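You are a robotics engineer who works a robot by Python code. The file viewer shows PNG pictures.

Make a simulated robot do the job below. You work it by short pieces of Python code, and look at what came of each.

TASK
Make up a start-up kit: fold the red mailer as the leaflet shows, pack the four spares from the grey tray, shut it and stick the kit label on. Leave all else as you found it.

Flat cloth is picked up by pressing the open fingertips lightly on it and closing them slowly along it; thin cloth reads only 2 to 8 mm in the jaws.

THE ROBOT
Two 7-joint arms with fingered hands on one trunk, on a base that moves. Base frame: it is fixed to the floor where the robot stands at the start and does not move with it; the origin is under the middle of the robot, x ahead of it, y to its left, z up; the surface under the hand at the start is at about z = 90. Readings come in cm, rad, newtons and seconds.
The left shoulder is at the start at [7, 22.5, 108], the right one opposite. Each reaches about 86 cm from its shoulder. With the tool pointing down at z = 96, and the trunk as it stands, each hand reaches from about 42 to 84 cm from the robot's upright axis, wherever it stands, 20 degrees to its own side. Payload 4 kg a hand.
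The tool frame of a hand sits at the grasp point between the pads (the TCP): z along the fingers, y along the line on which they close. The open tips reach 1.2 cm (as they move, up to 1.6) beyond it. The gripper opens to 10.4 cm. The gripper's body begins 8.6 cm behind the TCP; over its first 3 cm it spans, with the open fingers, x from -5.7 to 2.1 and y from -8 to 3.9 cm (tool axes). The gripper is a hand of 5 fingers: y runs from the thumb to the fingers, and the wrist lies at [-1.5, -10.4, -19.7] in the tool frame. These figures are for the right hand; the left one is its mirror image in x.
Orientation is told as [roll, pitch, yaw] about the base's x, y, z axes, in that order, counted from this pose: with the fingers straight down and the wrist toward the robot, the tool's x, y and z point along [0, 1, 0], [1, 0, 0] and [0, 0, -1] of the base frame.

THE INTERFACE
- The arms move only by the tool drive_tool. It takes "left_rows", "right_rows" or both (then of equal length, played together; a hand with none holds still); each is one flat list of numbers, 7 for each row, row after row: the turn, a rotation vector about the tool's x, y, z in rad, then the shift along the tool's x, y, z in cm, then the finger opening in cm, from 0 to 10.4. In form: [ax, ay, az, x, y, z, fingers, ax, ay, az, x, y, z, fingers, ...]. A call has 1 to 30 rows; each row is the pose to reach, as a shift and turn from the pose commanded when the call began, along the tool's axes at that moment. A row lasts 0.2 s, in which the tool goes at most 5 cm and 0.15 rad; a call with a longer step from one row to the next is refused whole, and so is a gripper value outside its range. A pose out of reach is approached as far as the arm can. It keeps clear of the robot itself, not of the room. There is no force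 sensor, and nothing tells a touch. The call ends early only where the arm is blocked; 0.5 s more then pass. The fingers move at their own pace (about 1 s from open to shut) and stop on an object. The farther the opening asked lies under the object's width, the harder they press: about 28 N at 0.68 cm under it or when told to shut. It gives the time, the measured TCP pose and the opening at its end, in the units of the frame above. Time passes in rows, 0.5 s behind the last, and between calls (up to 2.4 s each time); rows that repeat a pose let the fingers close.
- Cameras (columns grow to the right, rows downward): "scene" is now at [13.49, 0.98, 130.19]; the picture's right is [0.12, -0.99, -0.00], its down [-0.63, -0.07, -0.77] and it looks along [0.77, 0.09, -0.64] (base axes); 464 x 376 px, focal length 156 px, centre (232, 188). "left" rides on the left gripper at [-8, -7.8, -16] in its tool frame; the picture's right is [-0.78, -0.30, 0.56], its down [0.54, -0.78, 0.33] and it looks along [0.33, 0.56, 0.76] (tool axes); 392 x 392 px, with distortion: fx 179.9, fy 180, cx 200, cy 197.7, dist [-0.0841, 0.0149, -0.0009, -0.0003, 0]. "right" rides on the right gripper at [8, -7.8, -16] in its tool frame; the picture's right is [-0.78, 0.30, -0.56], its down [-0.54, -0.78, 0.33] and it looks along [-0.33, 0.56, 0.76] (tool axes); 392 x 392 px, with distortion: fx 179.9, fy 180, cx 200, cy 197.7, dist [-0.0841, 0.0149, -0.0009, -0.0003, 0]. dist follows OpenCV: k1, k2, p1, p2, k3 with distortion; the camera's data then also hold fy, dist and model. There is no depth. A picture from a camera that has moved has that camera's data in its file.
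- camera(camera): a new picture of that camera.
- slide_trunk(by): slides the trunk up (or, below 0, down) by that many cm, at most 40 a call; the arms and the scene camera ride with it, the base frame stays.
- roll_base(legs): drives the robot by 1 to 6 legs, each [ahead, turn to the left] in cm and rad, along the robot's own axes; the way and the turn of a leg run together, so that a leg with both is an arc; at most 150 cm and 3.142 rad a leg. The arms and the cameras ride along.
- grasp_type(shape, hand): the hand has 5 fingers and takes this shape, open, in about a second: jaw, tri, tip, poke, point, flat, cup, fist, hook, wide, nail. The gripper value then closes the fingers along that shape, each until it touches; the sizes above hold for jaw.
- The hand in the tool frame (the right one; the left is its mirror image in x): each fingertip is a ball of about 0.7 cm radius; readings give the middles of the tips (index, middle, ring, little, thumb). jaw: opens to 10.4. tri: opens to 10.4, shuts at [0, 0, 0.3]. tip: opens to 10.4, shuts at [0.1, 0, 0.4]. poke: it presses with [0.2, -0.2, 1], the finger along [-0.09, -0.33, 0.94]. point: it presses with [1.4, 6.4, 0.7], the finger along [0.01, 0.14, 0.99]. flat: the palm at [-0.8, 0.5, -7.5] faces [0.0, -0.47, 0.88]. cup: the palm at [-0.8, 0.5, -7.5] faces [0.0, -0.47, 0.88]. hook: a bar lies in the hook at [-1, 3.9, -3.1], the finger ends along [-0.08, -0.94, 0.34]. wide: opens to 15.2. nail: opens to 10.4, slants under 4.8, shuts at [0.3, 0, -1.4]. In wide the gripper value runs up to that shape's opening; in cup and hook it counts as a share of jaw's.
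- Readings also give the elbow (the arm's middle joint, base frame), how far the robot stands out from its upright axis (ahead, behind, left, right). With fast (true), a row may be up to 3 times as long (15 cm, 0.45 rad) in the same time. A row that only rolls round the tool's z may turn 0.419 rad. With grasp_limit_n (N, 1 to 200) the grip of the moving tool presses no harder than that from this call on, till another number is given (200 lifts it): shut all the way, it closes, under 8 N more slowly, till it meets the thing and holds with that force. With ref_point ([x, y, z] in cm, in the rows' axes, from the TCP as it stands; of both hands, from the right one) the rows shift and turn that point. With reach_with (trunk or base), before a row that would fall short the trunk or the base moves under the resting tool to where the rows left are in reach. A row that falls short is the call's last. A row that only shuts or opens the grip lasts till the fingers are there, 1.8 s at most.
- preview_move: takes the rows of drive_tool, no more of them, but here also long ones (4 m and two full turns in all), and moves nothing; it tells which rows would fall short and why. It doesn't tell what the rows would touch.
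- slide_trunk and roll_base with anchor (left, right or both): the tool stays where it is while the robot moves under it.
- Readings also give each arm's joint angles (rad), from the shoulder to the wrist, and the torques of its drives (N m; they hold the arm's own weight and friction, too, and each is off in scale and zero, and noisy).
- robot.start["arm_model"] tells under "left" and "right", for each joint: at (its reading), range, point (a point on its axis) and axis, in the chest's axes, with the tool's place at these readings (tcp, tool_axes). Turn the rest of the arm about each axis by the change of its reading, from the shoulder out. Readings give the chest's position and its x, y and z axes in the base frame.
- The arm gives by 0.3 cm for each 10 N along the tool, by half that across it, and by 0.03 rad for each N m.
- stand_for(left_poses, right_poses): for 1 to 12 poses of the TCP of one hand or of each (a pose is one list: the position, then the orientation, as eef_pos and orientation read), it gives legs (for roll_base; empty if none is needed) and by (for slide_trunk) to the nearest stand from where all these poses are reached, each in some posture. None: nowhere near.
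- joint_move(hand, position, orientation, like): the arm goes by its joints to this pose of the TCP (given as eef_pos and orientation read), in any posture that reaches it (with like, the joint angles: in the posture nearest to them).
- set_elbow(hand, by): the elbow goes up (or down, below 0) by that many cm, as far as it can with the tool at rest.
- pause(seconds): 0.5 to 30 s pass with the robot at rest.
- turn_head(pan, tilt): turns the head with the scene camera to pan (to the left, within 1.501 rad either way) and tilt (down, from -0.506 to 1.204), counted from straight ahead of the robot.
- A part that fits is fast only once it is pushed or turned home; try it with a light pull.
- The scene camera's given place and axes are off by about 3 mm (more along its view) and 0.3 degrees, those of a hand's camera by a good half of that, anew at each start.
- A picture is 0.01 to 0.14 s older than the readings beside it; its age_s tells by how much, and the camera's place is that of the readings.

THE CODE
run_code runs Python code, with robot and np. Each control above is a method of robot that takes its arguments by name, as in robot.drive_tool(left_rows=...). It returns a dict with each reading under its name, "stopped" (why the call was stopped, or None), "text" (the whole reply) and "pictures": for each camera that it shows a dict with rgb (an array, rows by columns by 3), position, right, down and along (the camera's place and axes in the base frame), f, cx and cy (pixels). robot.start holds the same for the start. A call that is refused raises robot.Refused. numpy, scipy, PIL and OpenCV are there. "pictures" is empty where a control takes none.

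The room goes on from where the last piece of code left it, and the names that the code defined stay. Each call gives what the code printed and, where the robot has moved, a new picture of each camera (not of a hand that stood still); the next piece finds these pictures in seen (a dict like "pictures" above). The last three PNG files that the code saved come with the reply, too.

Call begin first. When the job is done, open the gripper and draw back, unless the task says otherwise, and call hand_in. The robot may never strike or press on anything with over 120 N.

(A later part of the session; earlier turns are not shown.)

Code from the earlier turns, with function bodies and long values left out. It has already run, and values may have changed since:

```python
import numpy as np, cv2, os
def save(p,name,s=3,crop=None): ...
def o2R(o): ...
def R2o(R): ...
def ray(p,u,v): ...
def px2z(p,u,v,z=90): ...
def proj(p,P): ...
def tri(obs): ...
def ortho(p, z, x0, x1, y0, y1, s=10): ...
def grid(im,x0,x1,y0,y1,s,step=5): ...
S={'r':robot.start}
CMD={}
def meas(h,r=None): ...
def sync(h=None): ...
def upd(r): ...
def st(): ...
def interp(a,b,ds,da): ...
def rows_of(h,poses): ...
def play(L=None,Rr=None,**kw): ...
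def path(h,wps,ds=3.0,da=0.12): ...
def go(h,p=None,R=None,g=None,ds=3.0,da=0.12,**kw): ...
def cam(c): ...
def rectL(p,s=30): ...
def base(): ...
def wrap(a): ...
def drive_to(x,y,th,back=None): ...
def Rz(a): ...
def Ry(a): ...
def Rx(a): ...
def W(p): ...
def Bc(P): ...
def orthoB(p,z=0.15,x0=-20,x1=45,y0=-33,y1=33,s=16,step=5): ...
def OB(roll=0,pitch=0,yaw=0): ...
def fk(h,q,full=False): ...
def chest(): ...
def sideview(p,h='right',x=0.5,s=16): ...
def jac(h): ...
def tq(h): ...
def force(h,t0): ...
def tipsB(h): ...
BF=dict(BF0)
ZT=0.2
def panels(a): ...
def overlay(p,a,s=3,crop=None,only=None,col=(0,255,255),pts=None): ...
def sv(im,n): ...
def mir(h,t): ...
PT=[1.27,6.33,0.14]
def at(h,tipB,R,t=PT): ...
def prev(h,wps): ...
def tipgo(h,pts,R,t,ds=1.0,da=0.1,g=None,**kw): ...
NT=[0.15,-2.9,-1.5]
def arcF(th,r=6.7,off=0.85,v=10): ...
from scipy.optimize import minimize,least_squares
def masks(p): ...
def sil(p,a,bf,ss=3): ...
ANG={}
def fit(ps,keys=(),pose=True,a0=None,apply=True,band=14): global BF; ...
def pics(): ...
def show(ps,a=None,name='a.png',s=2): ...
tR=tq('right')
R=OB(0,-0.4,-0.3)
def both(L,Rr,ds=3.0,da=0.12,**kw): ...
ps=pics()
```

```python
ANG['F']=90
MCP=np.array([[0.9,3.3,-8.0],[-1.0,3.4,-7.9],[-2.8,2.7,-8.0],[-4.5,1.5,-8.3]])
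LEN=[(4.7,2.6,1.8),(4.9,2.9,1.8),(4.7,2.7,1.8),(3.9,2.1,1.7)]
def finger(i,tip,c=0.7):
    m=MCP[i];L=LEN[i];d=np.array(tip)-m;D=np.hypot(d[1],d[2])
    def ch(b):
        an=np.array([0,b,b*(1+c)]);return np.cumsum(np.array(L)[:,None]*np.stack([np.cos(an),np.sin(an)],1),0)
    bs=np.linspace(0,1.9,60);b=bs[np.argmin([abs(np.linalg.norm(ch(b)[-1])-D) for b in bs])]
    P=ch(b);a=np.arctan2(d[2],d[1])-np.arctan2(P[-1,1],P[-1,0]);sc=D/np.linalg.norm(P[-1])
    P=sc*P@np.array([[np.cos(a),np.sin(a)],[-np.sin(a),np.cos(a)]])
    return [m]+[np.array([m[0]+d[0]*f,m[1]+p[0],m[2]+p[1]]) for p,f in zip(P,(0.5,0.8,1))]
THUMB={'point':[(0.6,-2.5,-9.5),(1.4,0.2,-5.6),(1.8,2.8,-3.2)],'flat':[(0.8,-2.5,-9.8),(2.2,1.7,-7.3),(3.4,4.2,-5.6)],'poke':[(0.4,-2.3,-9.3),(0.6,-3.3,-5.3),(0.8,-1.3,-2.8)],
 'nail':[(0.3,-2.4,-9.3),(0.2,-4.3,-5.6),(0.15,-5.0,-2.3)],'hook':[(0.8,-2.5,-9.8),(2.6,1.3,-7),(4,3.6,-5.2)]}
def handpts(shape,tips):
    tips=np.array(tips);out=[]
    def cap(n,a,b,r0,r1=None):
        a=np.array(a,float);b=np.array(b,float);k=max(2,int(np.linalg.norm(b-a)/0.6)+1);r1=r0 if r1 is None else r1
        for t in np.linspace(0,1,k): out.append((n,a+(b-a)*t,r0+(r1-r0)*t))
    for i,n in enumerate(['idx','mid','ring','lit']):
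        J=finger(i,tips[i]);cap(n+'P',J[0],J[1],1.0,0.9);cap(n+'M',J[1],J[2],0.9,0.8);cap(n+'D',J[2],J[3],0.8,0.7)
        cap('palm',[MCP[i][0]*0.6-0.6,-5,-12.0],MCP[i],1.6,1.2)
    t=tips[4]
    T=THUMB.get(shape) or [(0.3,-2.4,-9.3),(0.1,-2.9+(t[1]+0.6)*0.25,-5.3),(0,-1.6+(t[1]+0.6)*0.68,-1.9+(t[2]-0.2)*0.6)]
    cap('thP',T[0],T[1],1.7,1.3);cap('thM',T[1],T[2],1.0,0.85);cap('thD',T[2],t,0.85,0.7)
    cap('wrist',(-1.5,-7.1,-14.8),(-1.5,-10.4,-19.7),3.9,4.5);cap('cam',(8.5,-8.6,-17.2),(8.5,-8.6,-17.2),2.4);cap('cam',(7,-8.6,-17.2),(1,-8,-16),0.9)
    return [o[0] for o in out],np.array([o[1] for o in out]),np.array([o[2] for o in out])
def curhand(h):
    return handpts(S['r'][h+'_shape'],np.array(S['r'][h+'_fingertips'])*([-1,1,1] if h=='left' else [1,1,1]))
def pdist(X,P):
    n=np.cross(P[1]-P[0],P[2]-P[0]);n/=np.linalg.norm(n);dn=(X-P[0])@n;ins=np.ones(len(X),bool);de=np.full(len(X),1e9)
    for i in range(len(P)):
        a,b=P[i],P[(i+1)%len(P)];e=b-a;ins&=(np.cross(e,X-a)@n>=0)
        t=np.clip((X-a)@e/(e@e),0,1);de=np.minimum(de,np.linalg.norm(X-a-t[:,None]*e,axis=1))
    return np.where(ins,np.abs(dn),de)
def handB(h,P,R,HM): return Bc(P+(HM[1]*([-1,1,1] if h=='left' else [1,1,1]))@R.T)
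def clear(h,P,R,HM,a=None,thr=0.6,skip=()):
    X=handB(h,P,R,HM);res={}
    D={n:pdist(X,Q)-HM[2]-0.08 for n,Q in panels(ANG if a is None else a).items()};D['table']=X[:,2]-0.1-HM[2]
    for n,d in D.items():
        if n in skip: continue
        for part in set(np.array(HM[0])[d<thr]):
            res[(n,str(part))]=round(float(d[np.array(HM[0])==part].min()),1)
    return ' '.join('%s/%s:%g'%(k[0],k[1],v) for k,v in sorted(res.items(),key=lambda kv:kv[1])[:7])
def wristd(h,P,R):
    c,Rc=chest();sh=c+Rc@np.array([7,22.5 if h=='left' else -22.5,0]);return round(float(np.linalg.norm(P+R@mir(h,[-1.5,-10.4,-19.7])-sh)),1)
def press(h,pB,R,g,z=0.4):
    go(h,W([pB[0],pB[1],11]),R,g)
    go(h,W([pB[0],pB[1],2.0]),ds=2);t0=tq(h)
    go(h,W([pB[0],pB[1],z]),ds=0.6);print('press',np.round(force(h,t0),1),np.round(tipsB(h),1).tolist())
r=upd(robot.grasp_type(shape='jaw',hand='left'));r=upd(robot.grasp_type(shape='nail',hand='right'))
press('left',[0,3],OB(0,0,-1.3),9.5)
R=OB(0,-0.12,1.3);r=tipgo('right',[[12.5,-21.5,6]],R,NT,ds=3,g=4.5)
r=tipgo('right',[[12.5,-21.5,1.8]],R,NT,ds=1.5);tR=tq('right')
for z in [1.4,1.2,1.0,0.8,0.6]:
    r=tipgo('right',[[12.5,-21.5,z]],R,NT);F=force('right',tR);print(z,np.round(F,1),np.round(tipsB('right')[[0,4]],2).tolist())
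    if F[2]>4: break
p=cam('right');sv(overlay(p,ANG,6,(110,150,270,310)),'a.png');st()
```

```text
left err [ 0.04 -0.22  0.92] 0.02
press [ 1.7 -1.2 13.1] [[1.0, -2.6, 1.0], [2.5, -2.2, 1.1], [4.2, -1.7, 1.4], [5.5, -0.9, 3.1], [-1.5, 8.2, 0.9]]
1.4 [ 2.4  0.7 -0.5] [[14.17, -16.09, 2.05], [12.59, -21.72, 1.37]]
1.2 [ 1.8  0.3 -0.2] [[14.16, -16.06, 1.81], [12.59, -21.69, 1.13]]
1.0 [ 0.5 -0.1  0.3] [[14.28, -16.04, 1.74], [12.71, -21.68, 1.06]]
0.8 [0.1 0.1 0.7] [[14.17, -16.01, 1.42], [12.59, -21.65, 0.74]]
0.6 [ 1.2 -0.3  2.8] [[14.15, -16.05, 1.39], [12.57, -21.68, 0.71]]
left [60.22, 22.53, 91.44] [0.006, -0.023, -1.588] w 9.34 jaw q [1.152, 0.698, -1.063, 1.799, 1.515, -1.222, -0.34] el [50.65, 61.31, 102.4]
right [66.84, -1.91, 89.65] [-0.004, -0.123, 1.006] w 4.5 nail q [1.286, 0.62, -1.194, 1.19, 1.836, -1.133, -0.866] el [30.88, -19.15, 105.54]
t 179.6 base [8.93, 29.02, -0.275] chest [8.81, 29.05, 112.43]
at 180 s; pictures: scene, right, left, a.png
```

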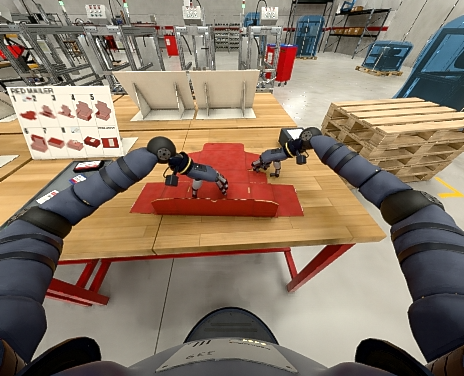

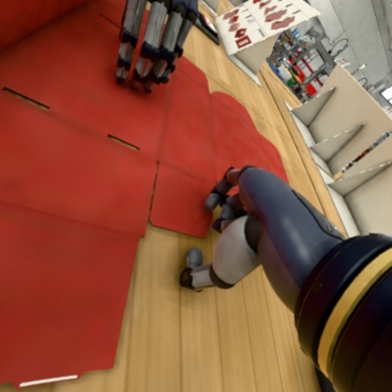

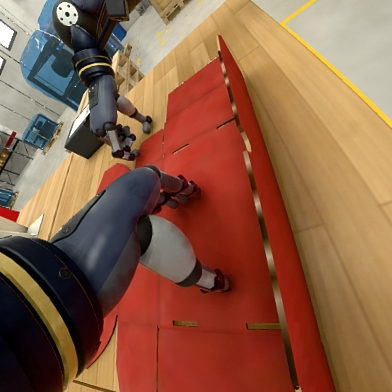

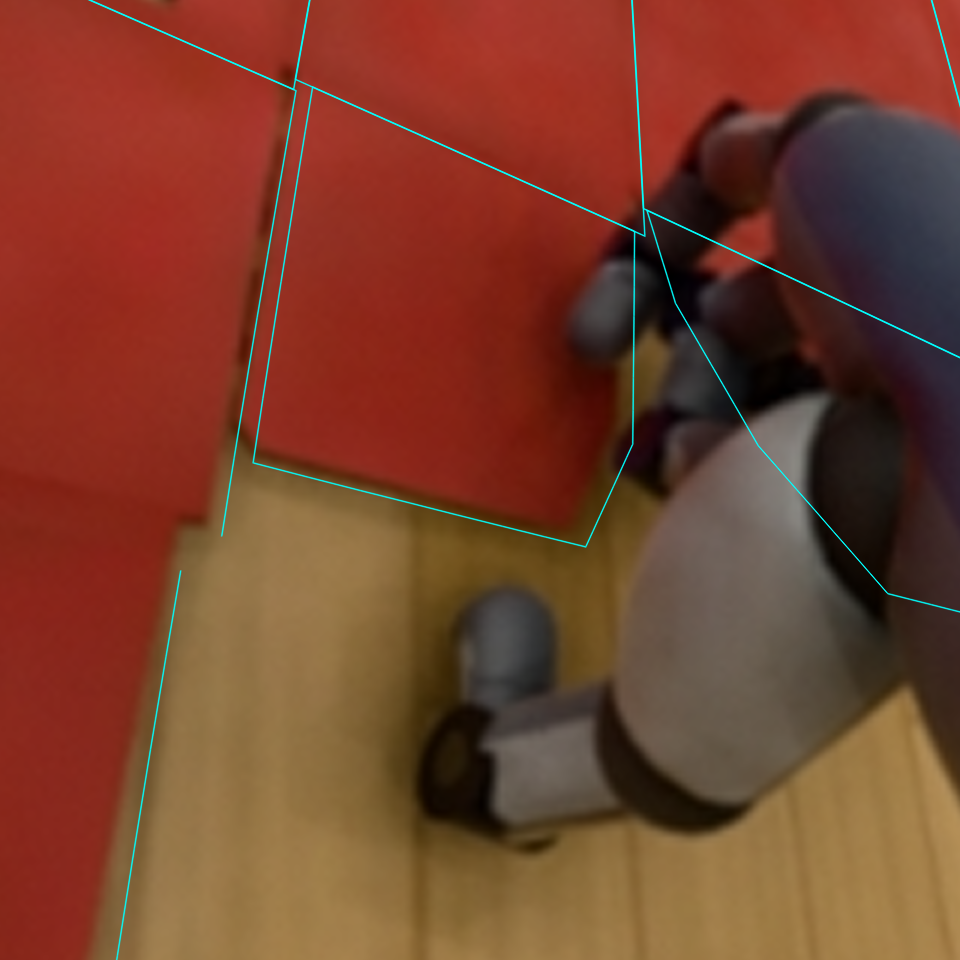

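```python
ims=[]
for v in [-20.2,-19.7,-19.2,-18.7]:
    r=tipgo('right',[[12.5,v,0.5]],R,NT,ds=0.3);F=force('right',tR)@Rz(BF['a']);print(v,np.round(F,1),np.round(tipsB('right')[[0,4]],2).tolist())
    p=cam('right');ims.append(overlay(p,ANG,5,(130,170,250,300),only=['EBr','Sr']))
    if F[1]<-9: break
sv(np.hstack(ims),'a.png')
```

```text
-20.2 [ 0.  -2.6  6.4] [[14.3, -14.96, 1.5], [12.71, -20.69, 0.94]]
-19.7 [ 2.7 -2.7  4.4] [[14.2, -14.33, 1.37], [12.56, -19.97, 0.75]]
right err [-0.02 -0.62  0.31] 0.01
-19.2 [ 2.5 -8.2  4.8] [[14.27, -14.26, 1.39], [12.62, -19.99, 0.77]]
right err [-0.05 -0.71  0.35] 0.01
-18.7 [  2.8 -10.7   5.1] [[14.26, -13.86, 1.43], [12.8, -19.47, 0.9]]
at 183 s; pictures: scene, right
```

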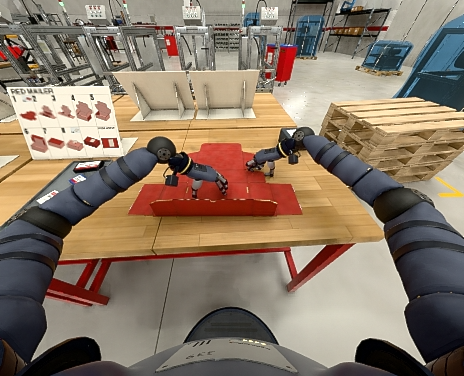

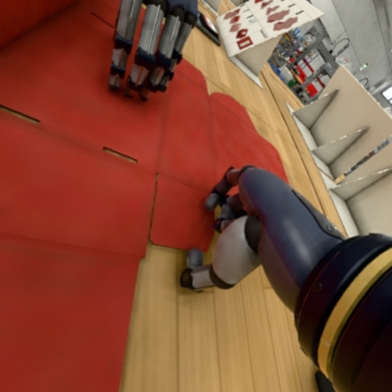

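View /workdir/runs/start0/a.png

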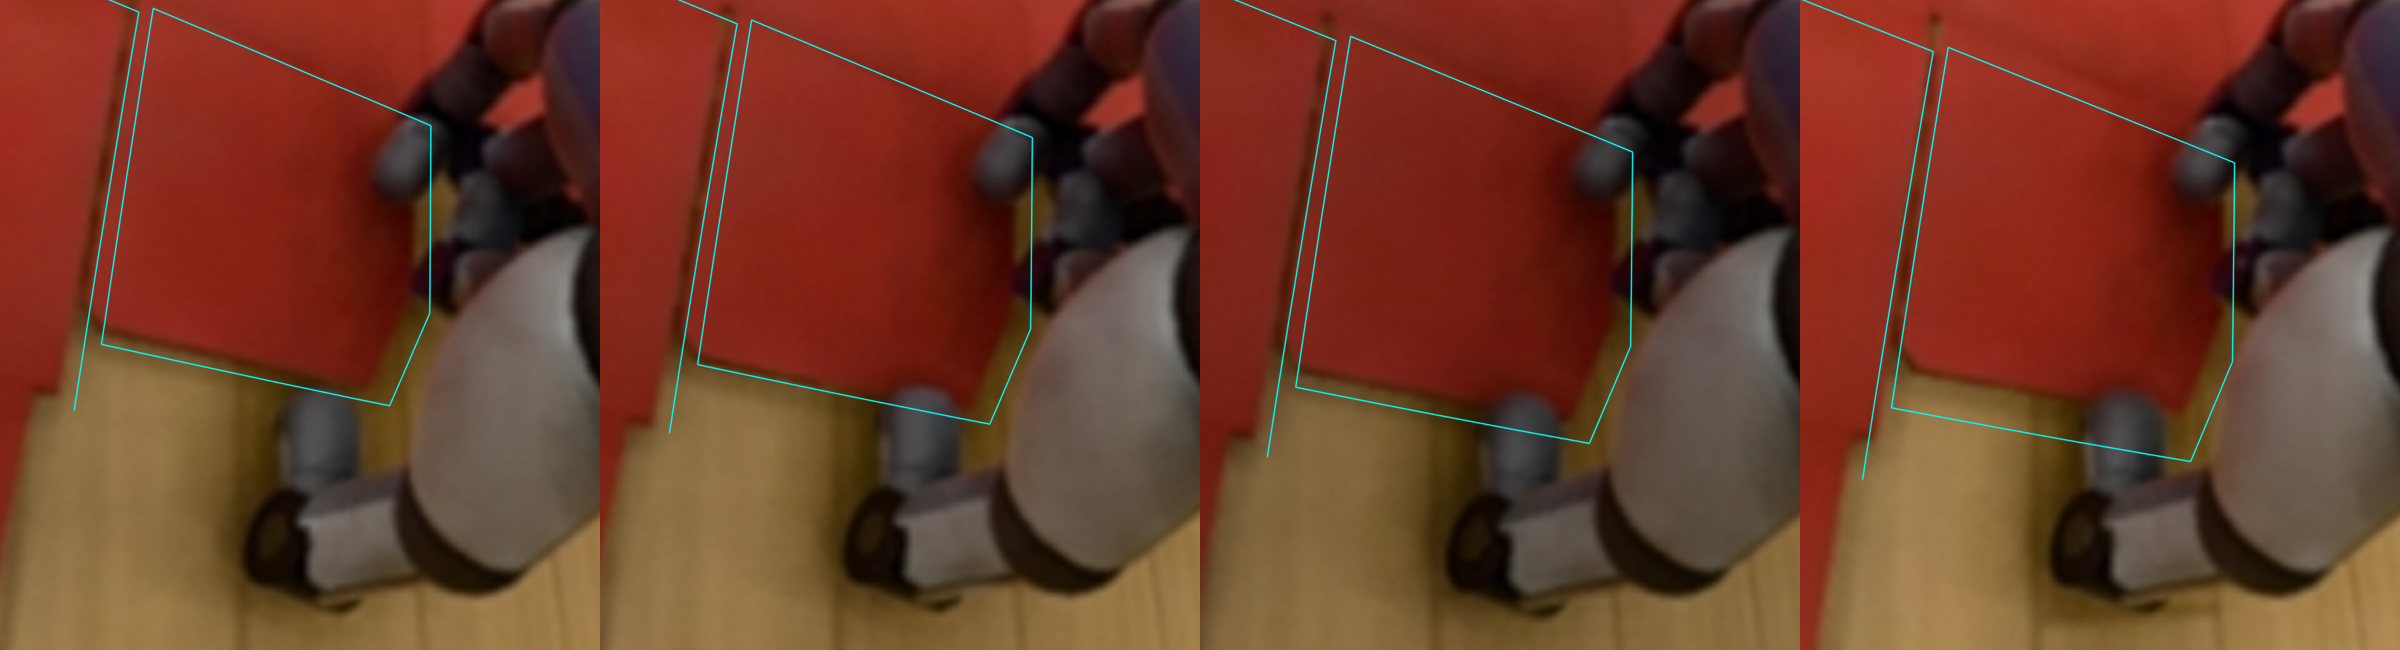

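```python
ims=[]
for v,z in [(-18.95,1.4),(-18.9,2.4)]:
    r=tipgo('right',[[12.5,v,z]],R,NT,ds=0.3);F=force('right',tR)@Rz(BF['a']);print(v,np.round(F,1),np.round(tipsB('right')[[0,4]],2).tolist())
    p=cam('right');ims.append(overlay(p,ANG,5,(130,170,250,300),only=['EBr','Sr']))
ims.append(overlay(cam('left'),ANG,5,(90,70,210,200),only=['EBr','Sr']))
sv(np.hstack(ims),'a.png')
```

```text
-18.95 [ 5.2 -6.1 -1. ] [[14.35, -13.81, 1.73], [12.74, -19.41, 1.19]]
-18.9 [ 2.1 -5.5 -0.4] [[14.03, -13.6, 2.97], [12.35, -19.24, 2.36]]
at 186 s; pictures: scene, right, a.png
```

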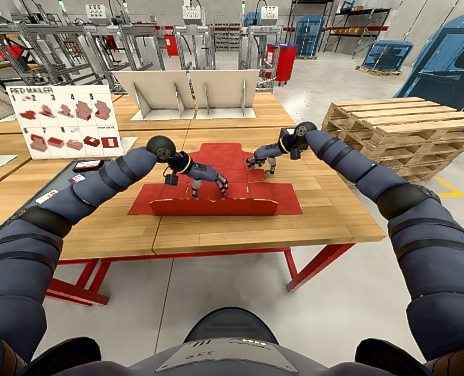

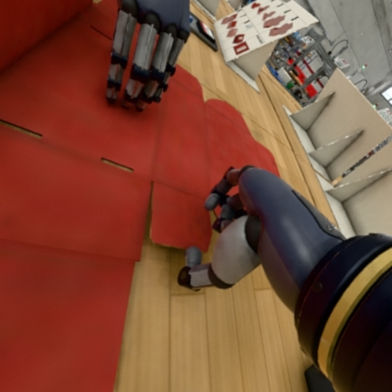

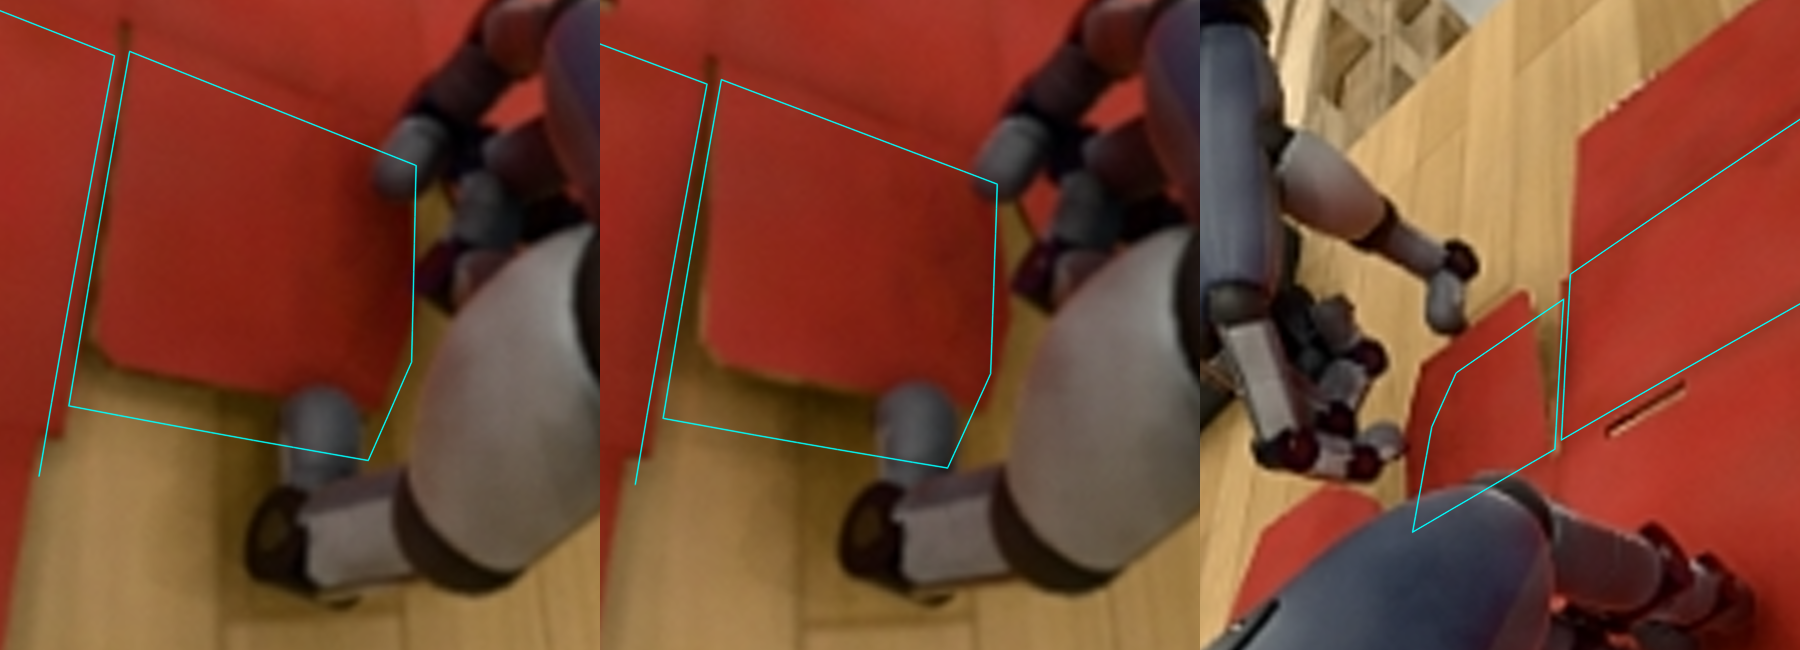

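```python
r=tipgo('right',[[12.5,-18.6,3.4],[12.5,-18.25,4.2]],R,NT,ds=0.3);print(np.round(tipsB('right')[[0,4]],2).tolist())
p1=cam('left')
r=tipgo('right',[[12.5,-21,4.5],[12,-30,8]],R,NT,ds=1.5)
ps=pics();fit(ps,['EBr'],a0=dict(ANG,EBr=18));show(ps,name='b.png');sv(overlay(p1,dict(ANG,EBr=28),5,(90,70,210,200),only=['EBr','Sr']),'a.png')
r=upd(robot.grasp_type(shape='flat',hand='right'));r=go('right',g=10.4);print(r['right_fingertips'],r['right_width'])
```

```text
[[14.21, -12.6, 4.79], [12.56, -18.18, 4.14]]
fit [59.3  20.35 90.  ] -0.2647 {'F': 90} cost 4071
[[1.22, 9.58, -2.6], [-1.08, 10.51, -1.94], [-3.26, 9.79, -2.34], [-5.48, 7.5, -3.61], [4.05, 5.63, -4.63]] 0.0
at 192 s; pictures: scene, right, b.png, a.png
```

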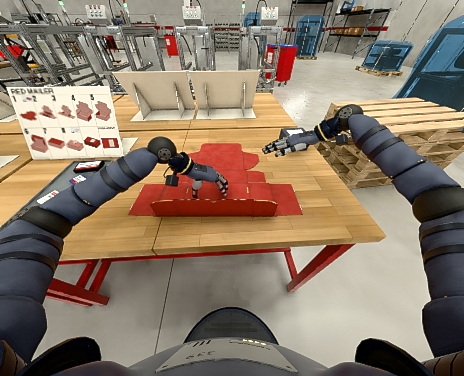

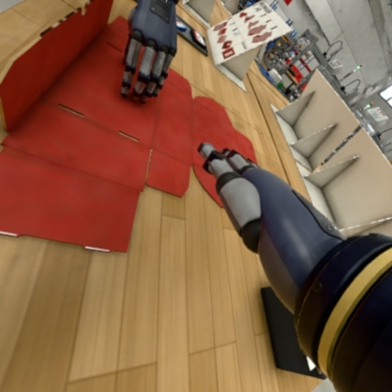

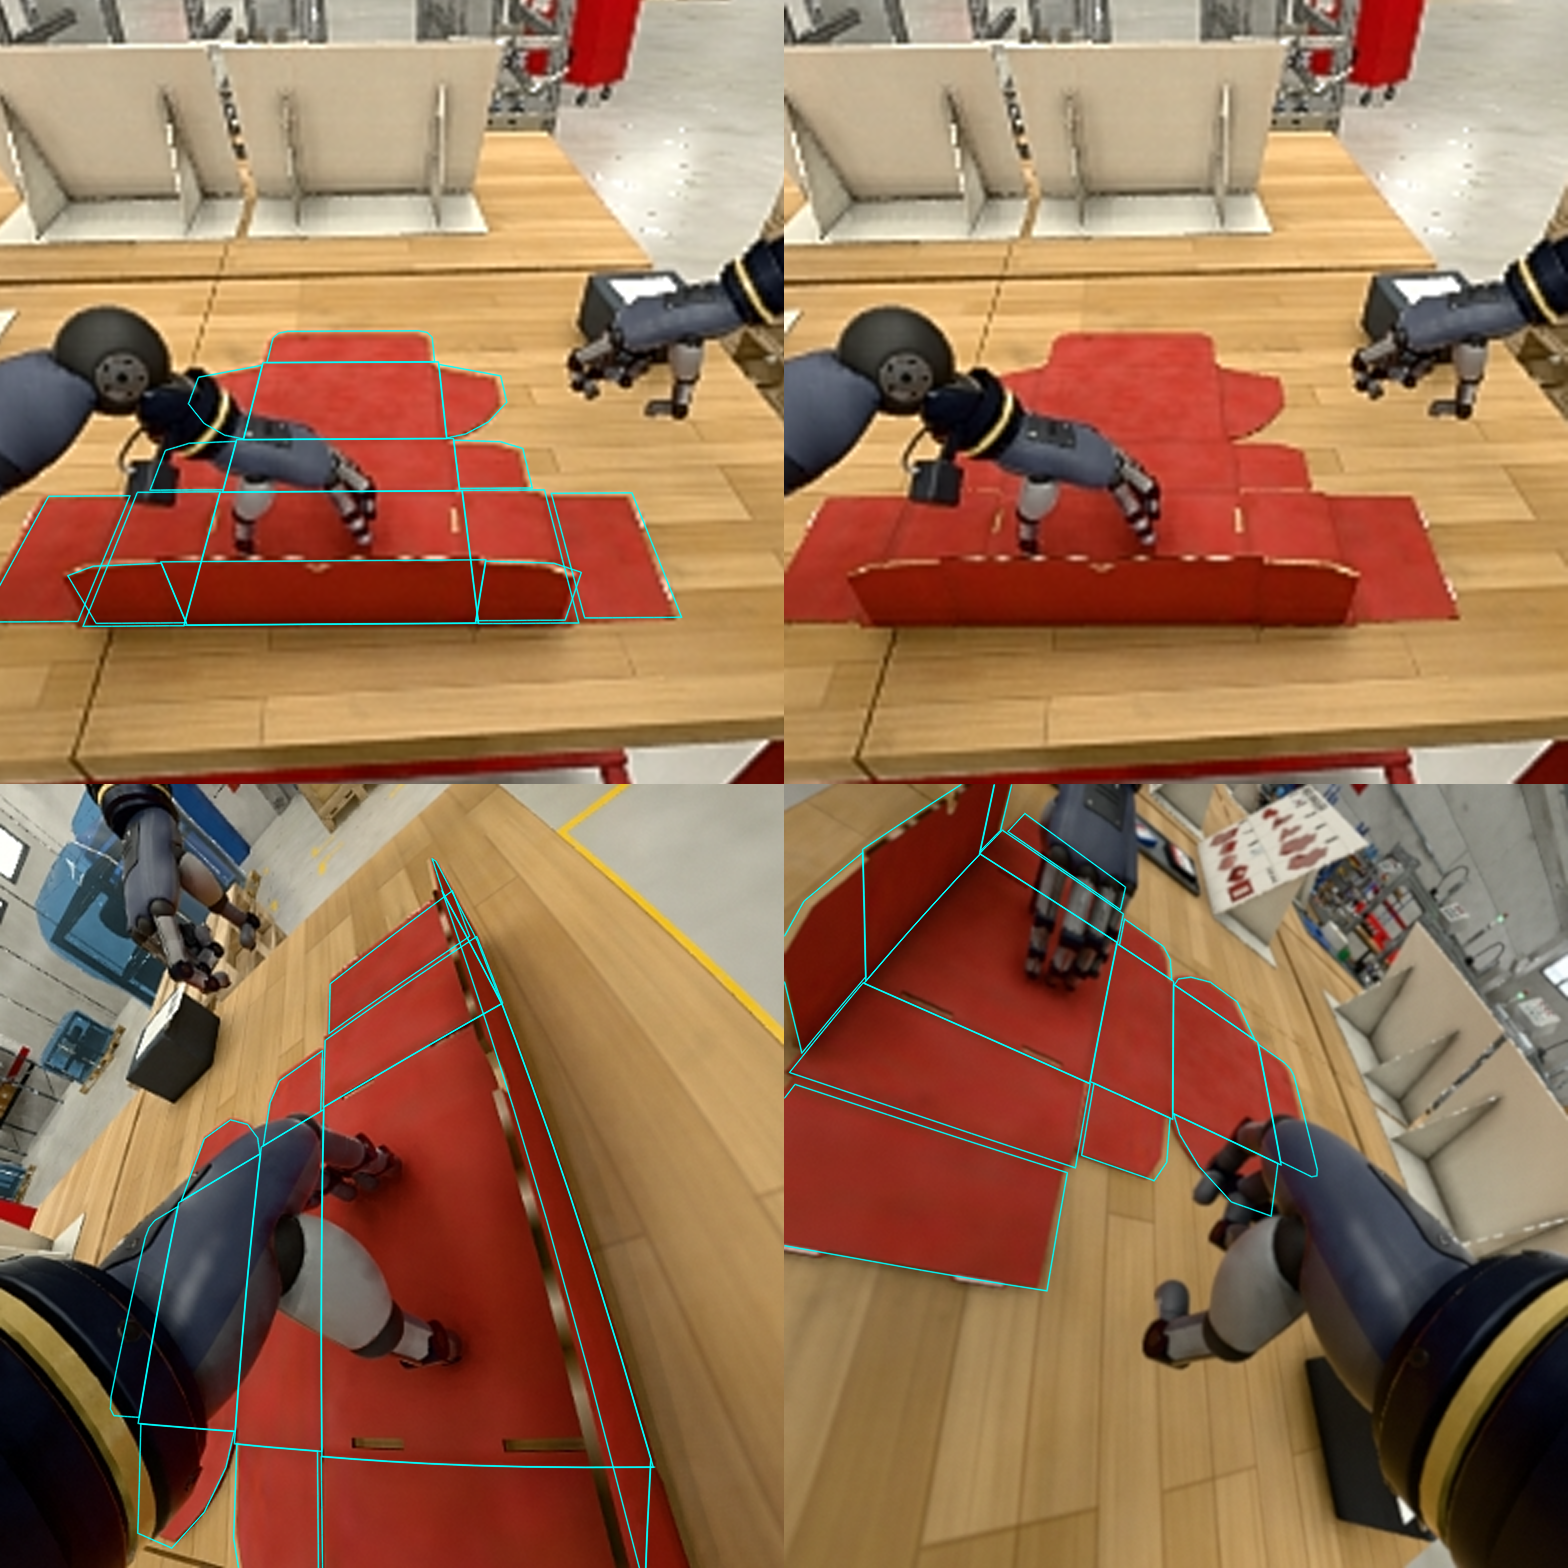

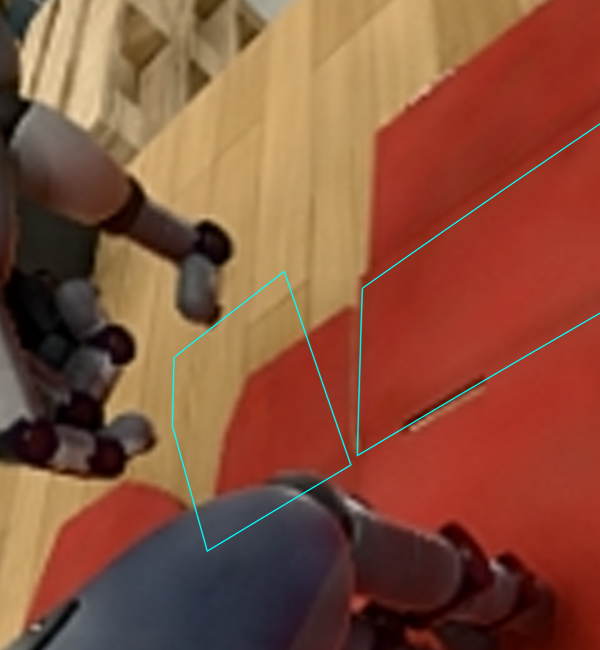

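```python
r=go('left',CMD['left'][0]+[0,0,-0.6])
r=upd(robot.grasp_type(shape='nail',hand='right'))
def naillift(h,u,vh,L,th1,yaw=1.3,pre=0.6,rot=0.4,z0=0.5,ds=0.5):
    s=1 if h=='left' else -1
    pts=[[u,s*(vh+L+1.6),z0],[u,s*(vh+L+0.75-pre),z0]];Rs=[OB(0,-0.12,-s*yaw)]*2
    for th in np.arange(5,th1+0.1,5):
        t=np.radians(th);b=rot*t;rr=L-pre
        pts.append([u,s*(vh+rr*np.cos(t)+0.75*np.cos(b)-0.6*np.sin(b)),0.1+rr*np.sin(t)+0.6*np.cos(b)+0.75*np.sin(b)]);Rs.append(Rz(BF['a'])@Rx(s*b)@Rz(-BF['a'])@Rs[0])
    return pts,Rs
R=OB(0,-0.12,1.3);r=tipgo('right',[[12,-21.3,4]],R,NT,ds=2,g=4.5)
r=tipgo('right',[[12,-21.3,1.4]],R,NT,ds=1);tR=tq('right')
pts,Rs=naillift('right',12,12.05,7.45,45)
r=tipgo('right',[[12,-21.3,0.5]]+pts,[R]+Rs,NT,ds=0.7);print(np.round(tipsB('right')[[0,4]],2).tolist(),np.round(pts[-1],2))
p1=cam('left');p2=cam('right')
sv(np.hstack([overlay(p1,dict(ANG,EBr=45),5,(90,60,220,200),only=['EBr','Sr']),overlay(p2,dict(ANG,EBr=45),5,(120,160,250,300),only=['EBr','Sr'])]),'a.png')
```

```text
left err [-0.07 -0.21  1.58] 0.021
[[13.53, -12.25, 4.85], [12.01, -18.0, 6.08]] [ 12.   -17.42   5.75]
at 201 s; pictures: scene, right, a.png
```

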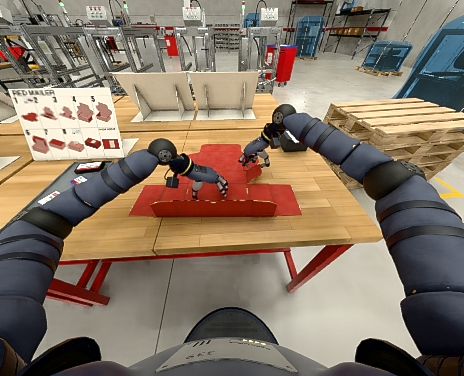

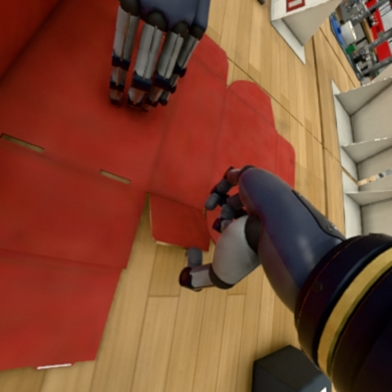

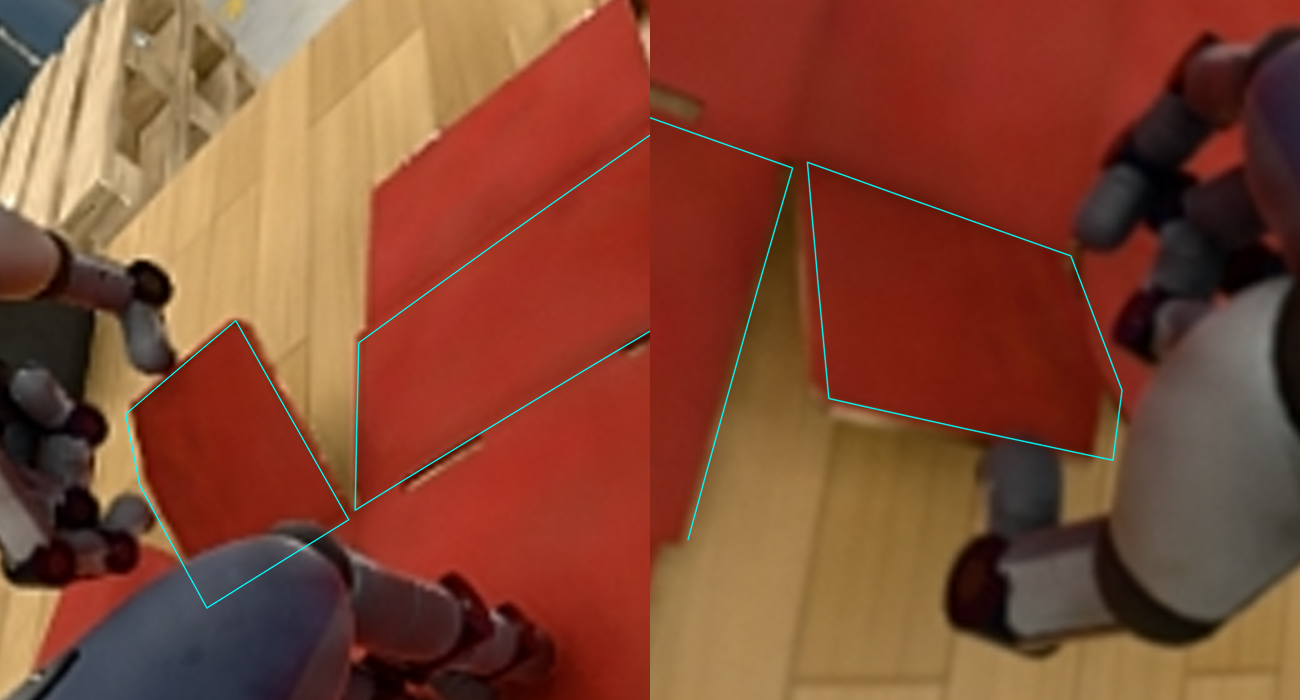

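```python
r=tipgo('right',[[12,-20.5,6.5],[12,-30,9]],[Rs[-1],R],NT,ds=1.5)
ps=pics();fit(ps,['EBr'],a0=dict(ANG,EBr=25));show(ps,name='b.png')
r=upd(robot.grasp_type(shape='flat',hand='right'));r=go('right',g=10.4);print(r['right_fingertips'],r['right_width'])
```

```text
fit [58.95 20.35 90.  ] -0.2587 {'F': 90, 'EBr': 19} cost 3813
[[1.14, 9.6, -2.34], [-1.08, 10.65, -1.92], [-3.39, 9.68, -2.42], [-5.49, 7.5, -3.55], [4.01, 5.59, -4.74]] 0.03
at 204 s; pictures: scene, right, b.png
```

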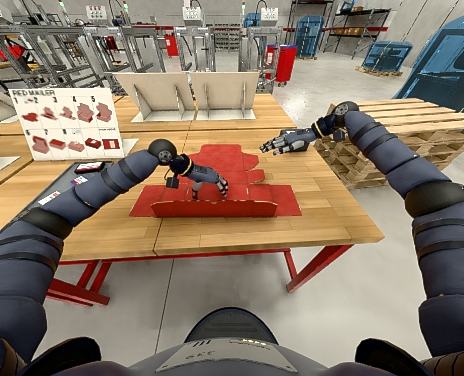

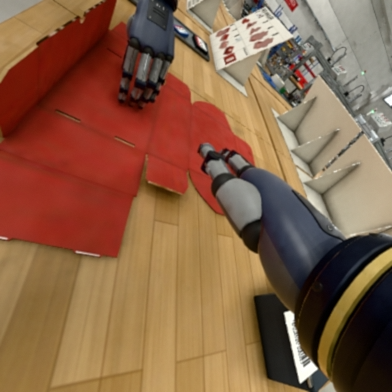

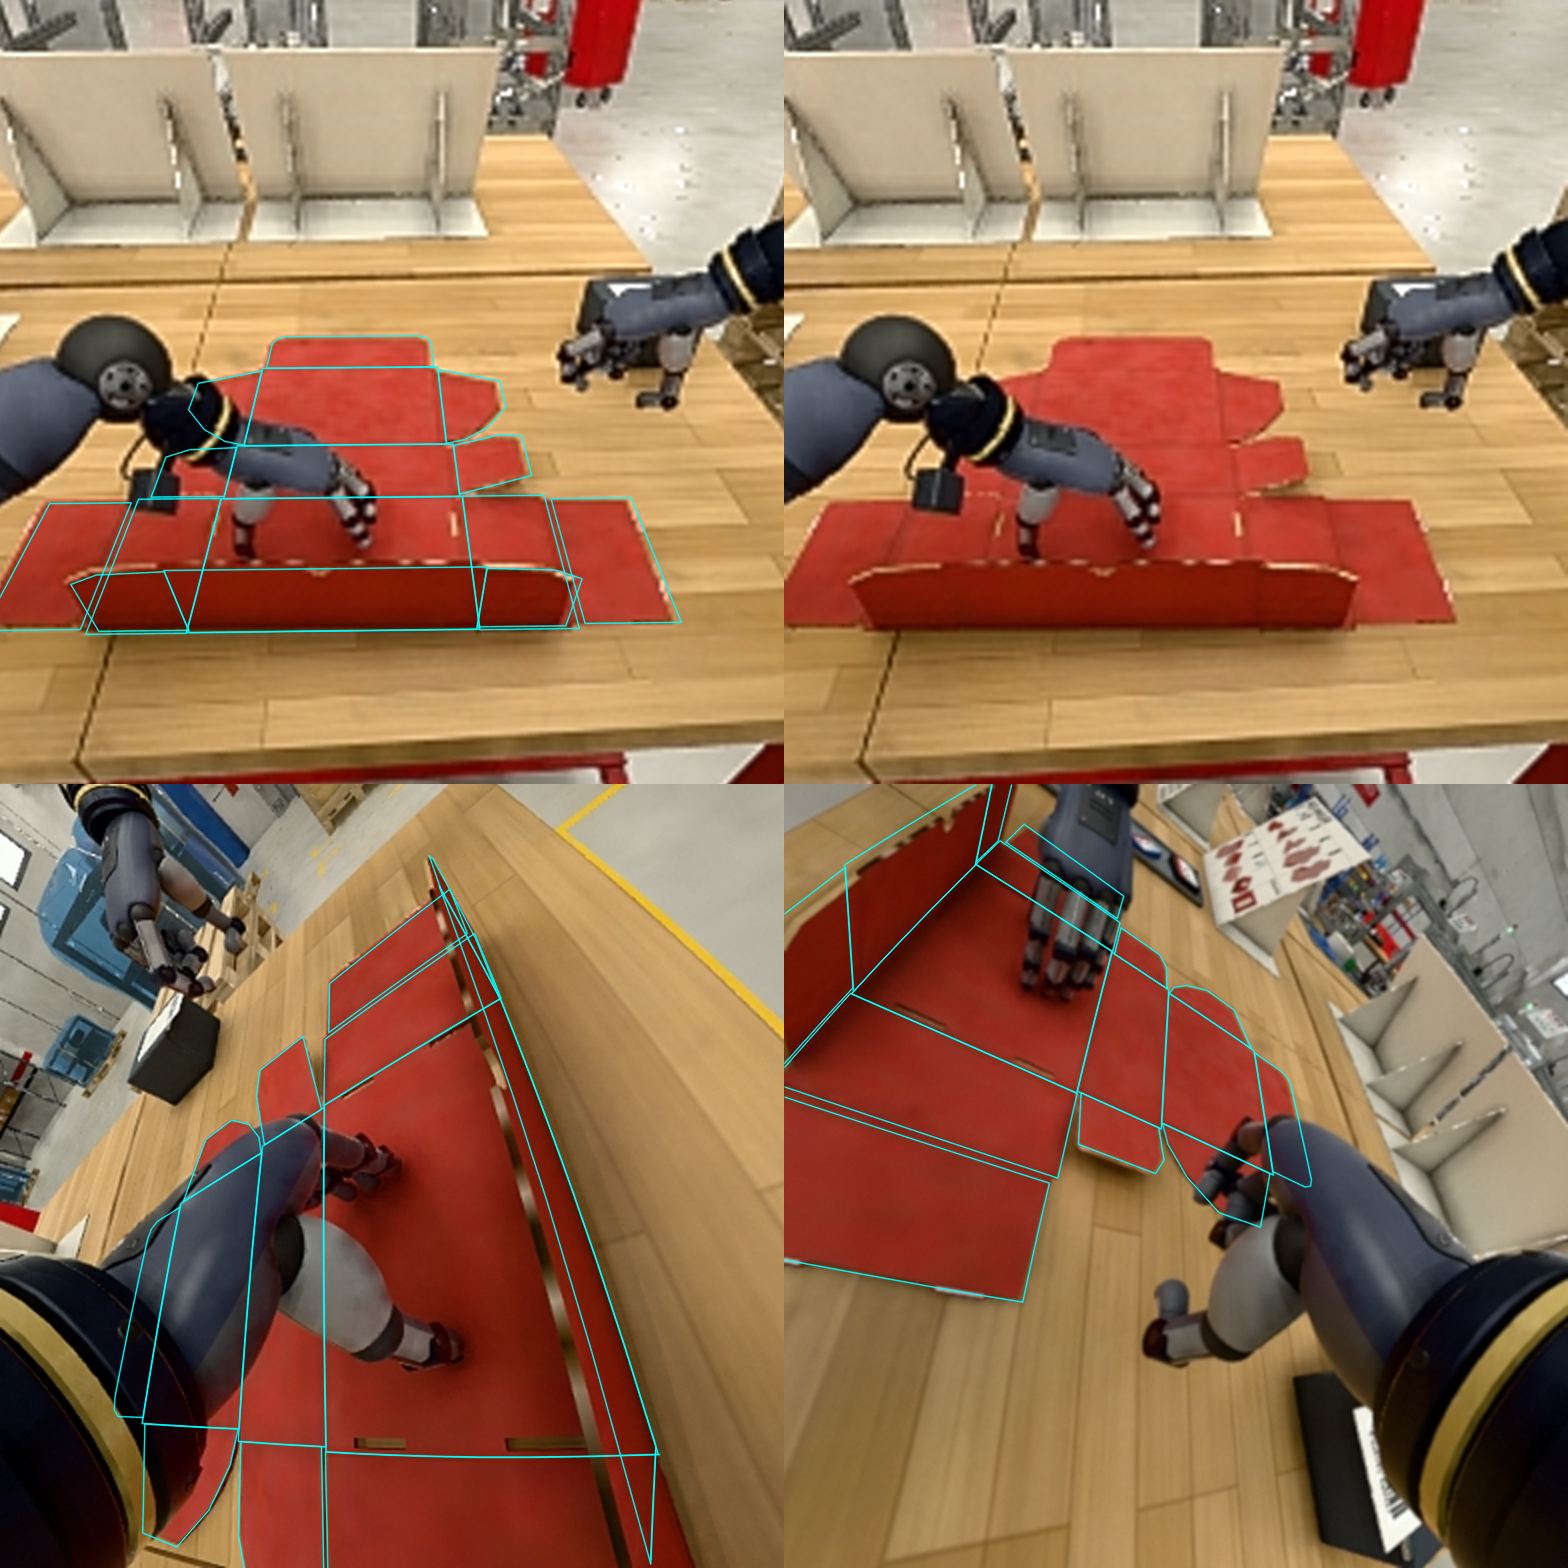

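```python
def sdist(X,P,nout):
    n=np.cross(P[1]-P[0],P[2]-P[0]);n/=np.linalg.norm(n);dn=(X-P[0])@n;ins=np.ones(len(X),bool);de=np.full(len(X),1e9)
    for i in range(len(P)):
        a,b=P[i],P[(i+1)%len(P)];e=b-a;ins&=(np.cross(e,X-a)@n>=0)
        t=np.clip((X-a)@e/(e@e),0,1);de=np.minimum(de,np.linalg.norm(X-a-t[:,None]*e,axis=1))
    return np.where(ins,dn*nout,de)
FLAT=panels({})
OUT={n:-np.sign(np.cross(P[1]-P[0],P[2]-P[0])[2]) for n,P in FLAT.items()}
HF=curhand('right');FT=np.array(S['r']['right_fingertips'])
def arcB(th,r,off,v):
    t=np.radians(th);return np.array([8.05+r*np.cos(t)+off*np.sin(t),v,ZT+r*np.sin(t)-off*np.cos(t)])
def planB(th,x0,ear=22,L=-12,wmax=60):
    a=dict(ANG,B=th,L=L if th>25 else -th*0.5,EBr=ear);Pn=panels(a)
    def pose(x):
        R=OB(x[0],x[1],x[2]);return W(arcB(th,x[3],x[5],x[4]))-R@FT[1],R
    def cost(x):
        P,R=pose(x);X=handB('right',P,R,HF);c=0
        dB=sdist(X,Pn['B'],OUT['B'])-HF[2]-0.08;c+=30*dB.min()**2
        for n,m in (('EBr',0),('L',0.5),('Wr',0.5)): c+=30*max(0,m-(sdist(X,Pn[n],OUT[n])-HF[2]-0.08).min())**2
        c+=30*max(0,0.5-(X[:,2]-HF[2]).min())**2
        c+=max(0,np.linalg.norm(P+R@np.array([-1.5,-10.4,-19.7])-SH)-wmax)**2
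        c+=3*np.sum((x[:3]-x0[:3])**2)+0.3*(x[3]-7)**2+0.1*(x[4]+9)**2+5*max(0,x[3]-7.3)**2+5*max(0,-11-x[4])**2
        return c
    o=minimize(cost,x0,method='Powell',options=dict(xtol=1e-2,ftol=1e-3));P,R=pose(o.x)
    print(th,np.round(o.x,2),round(o.fun,2),wristd('right',P,R),clear('right',P,R,HF,a));return o.x
c,Rc=chest();SH=c+Rc@np.array([7,-22.5,0])
x=np.array([0,-0.4,1.3,5.5,-10,0.8]);XB={}
for th in [22,35,50,65,80,95,110,125,138]:
    x=planB(th,x);XB[th]=x
```

```text
22 [  0.02  -0.48   1.44   7.82 -11.19   2.35] 14.1 60.7 EBr/idxP:-0.5 EBr/idxM:-0.5 EBr/idxD:-0.2 table/thP:0.1 table/litD:0.1 table/ringD:0.1 table/idxD:0.1
35 [  0.11  -0.49   1.38   7.33 -10.45   3.36] 0.7 60.2 EBr/idxP:-0.1 EBr/idxM:-0.1 B/idxD:0.1 B/idxM:0.1 EBr/idxD:0.1 EBr/thD:0.1 table/litD:0.4
50 [ -0.08  -0.6    1.52   7.3  -10.01   3.28] 0.33 60.1 B/idxD:0 B/idxM:0 EBr/idxD:0 EBr/thD:-0 EBr/idxM:0 EBr/idxP:0.1 table/wrist:0.4
65 [ -0.29  -0.66   1.71   6.93 -10.84   2.66] 0.89 60.1 EBr/idxD:-0.1 EBr/thD:-0.1 EBr/idxM:-0.1 B/idxD:0.1 EBr/idxP:0.3 B/idxM:0.4 table/wrist:0.4
80 [-0.4  -0.51  1.87  7.01 -9.58  3.06] 0.22 60.0 B/idxD:0 B/idxM:0 EBr/idxD:0 EBr/thD:-0 EBr/idxM:0 EBr/idxP:0.6
95 [-0.42 -0.45  1.97  6.99 -9.71  2.73] 0.1 59.6 B/idxD:0 EBr/idxD:0 EBr/thD:-0 B/idxM:0.1 EBr/idxM:0.1 Wr/idxM:0.5 Wr/idxP:0.6
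110 [-0.4  -0.41  2.02  6.84 -9.24  2.64] 0.03 58.7 B/idxD:0 EBr/thD:-0 B/idxM:0.2 EBr/idxD:0.2 EBr/idxM:0.2 Wr/idxD:0.5 Wr/idxM:0.5
125 [-0.4  -0.42  2.03  6.97 -9.06  2.62] 0.0 57.3 B/idxD:0 EBr/thD:0 L/idxD:0.5 EBr/idxD:0.5 Wr/idxD:0.5 B/idxM:0.6 EBr/idxM:0.6
138 [-0.41 -0.43  2.07  6.83 -9.    2.5 ] 0.01 56.6 B/idxD:0 EBr/thD:0.2 L/idxD:0.5 Wr/idxD:0.5
at 204 s; pictures: none, as the robot has not moved
```

```python
r=go('left',CMD['left'][0]+[0,0,12],ds=2)
r=go('right',W([2,-36,14]))
PL=CMD['left'][:2]
r=upd(robot.roll_base(legs=[[3,0],[0,0.3]]));sync();CMD['left'][2]=9.5
r=upd(robot.turn_head(pan=-0.3,tilt=0.8))
r=go('left',W([-1.5,0,13]),OB(0,0,-1.45))
R=OB(0,-0.4,1.3);r=tipgo('right',[[12,-25,7]],R,FT[1],ds=3)
press('left',[-1.5,0],OB(0,0,-1.45),9.5,z=-0.1);st()
def poseX(th,x):
    R=OB(x[0],x[1],x[2]);return W(arcB(th,x[3],x[5],x[4]))-R@FT[1],R
prev('right',[(at('right',[13,-22,1],R,FT[1]),R),(at('right',[13.5,-11,1],R,FT[1]),R)]+[poseX(th,XB[th]) for th in XB if th>22])
ps=pics();fit(ps,['EBr']);show(ps,name='b.png')
```

```text
left err [-0.12  0.14  1.32] 0.024
press [ 0.6  0.1 23.4] [[-1.5, -5.4, 0.9], [0.1, -5.1, 1.0], [1.7, -5.0, 1.4], [3.2, -4.6, 3.1], [-2.3, 5.7, 0.9]]
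left [57.38, 20.87, 91.22] [0.012, -0.021, -1.708] w 9.39 jaw q [1.189, 0.272, -1.164, 1.653, 1.51, -1.281, -0.487] el [48.33, 58.92, 102.19]
right [58.73, -13.96, 91.56] [-0.004, -0.401, 1.046] w 0.03 flat q [0.852, 1.6, -1.114, 1.555, 2.707, -1.005, -1.559] el [21.28, -27.04, 113.38]
t 220.4 base [12.13, 28.0, 0.024] chest [11.61, 28.08, 113.23]
every row is in reach
right fingertips at the last pose, as now bent (base frame): [[59.1, 9.3, 95.8], [61.2, 10.5, 96.6], [63.3, 9.6, 97.4], [65.4, 7.3, 98.4], [56.7, 4.5, 95.0]]
fit [59.2 20.7 90. ] -0.2587 {'F': 90, 'EBr': 19} cost 3747
at 220 s; pictures: scene, right, left, b.png
```

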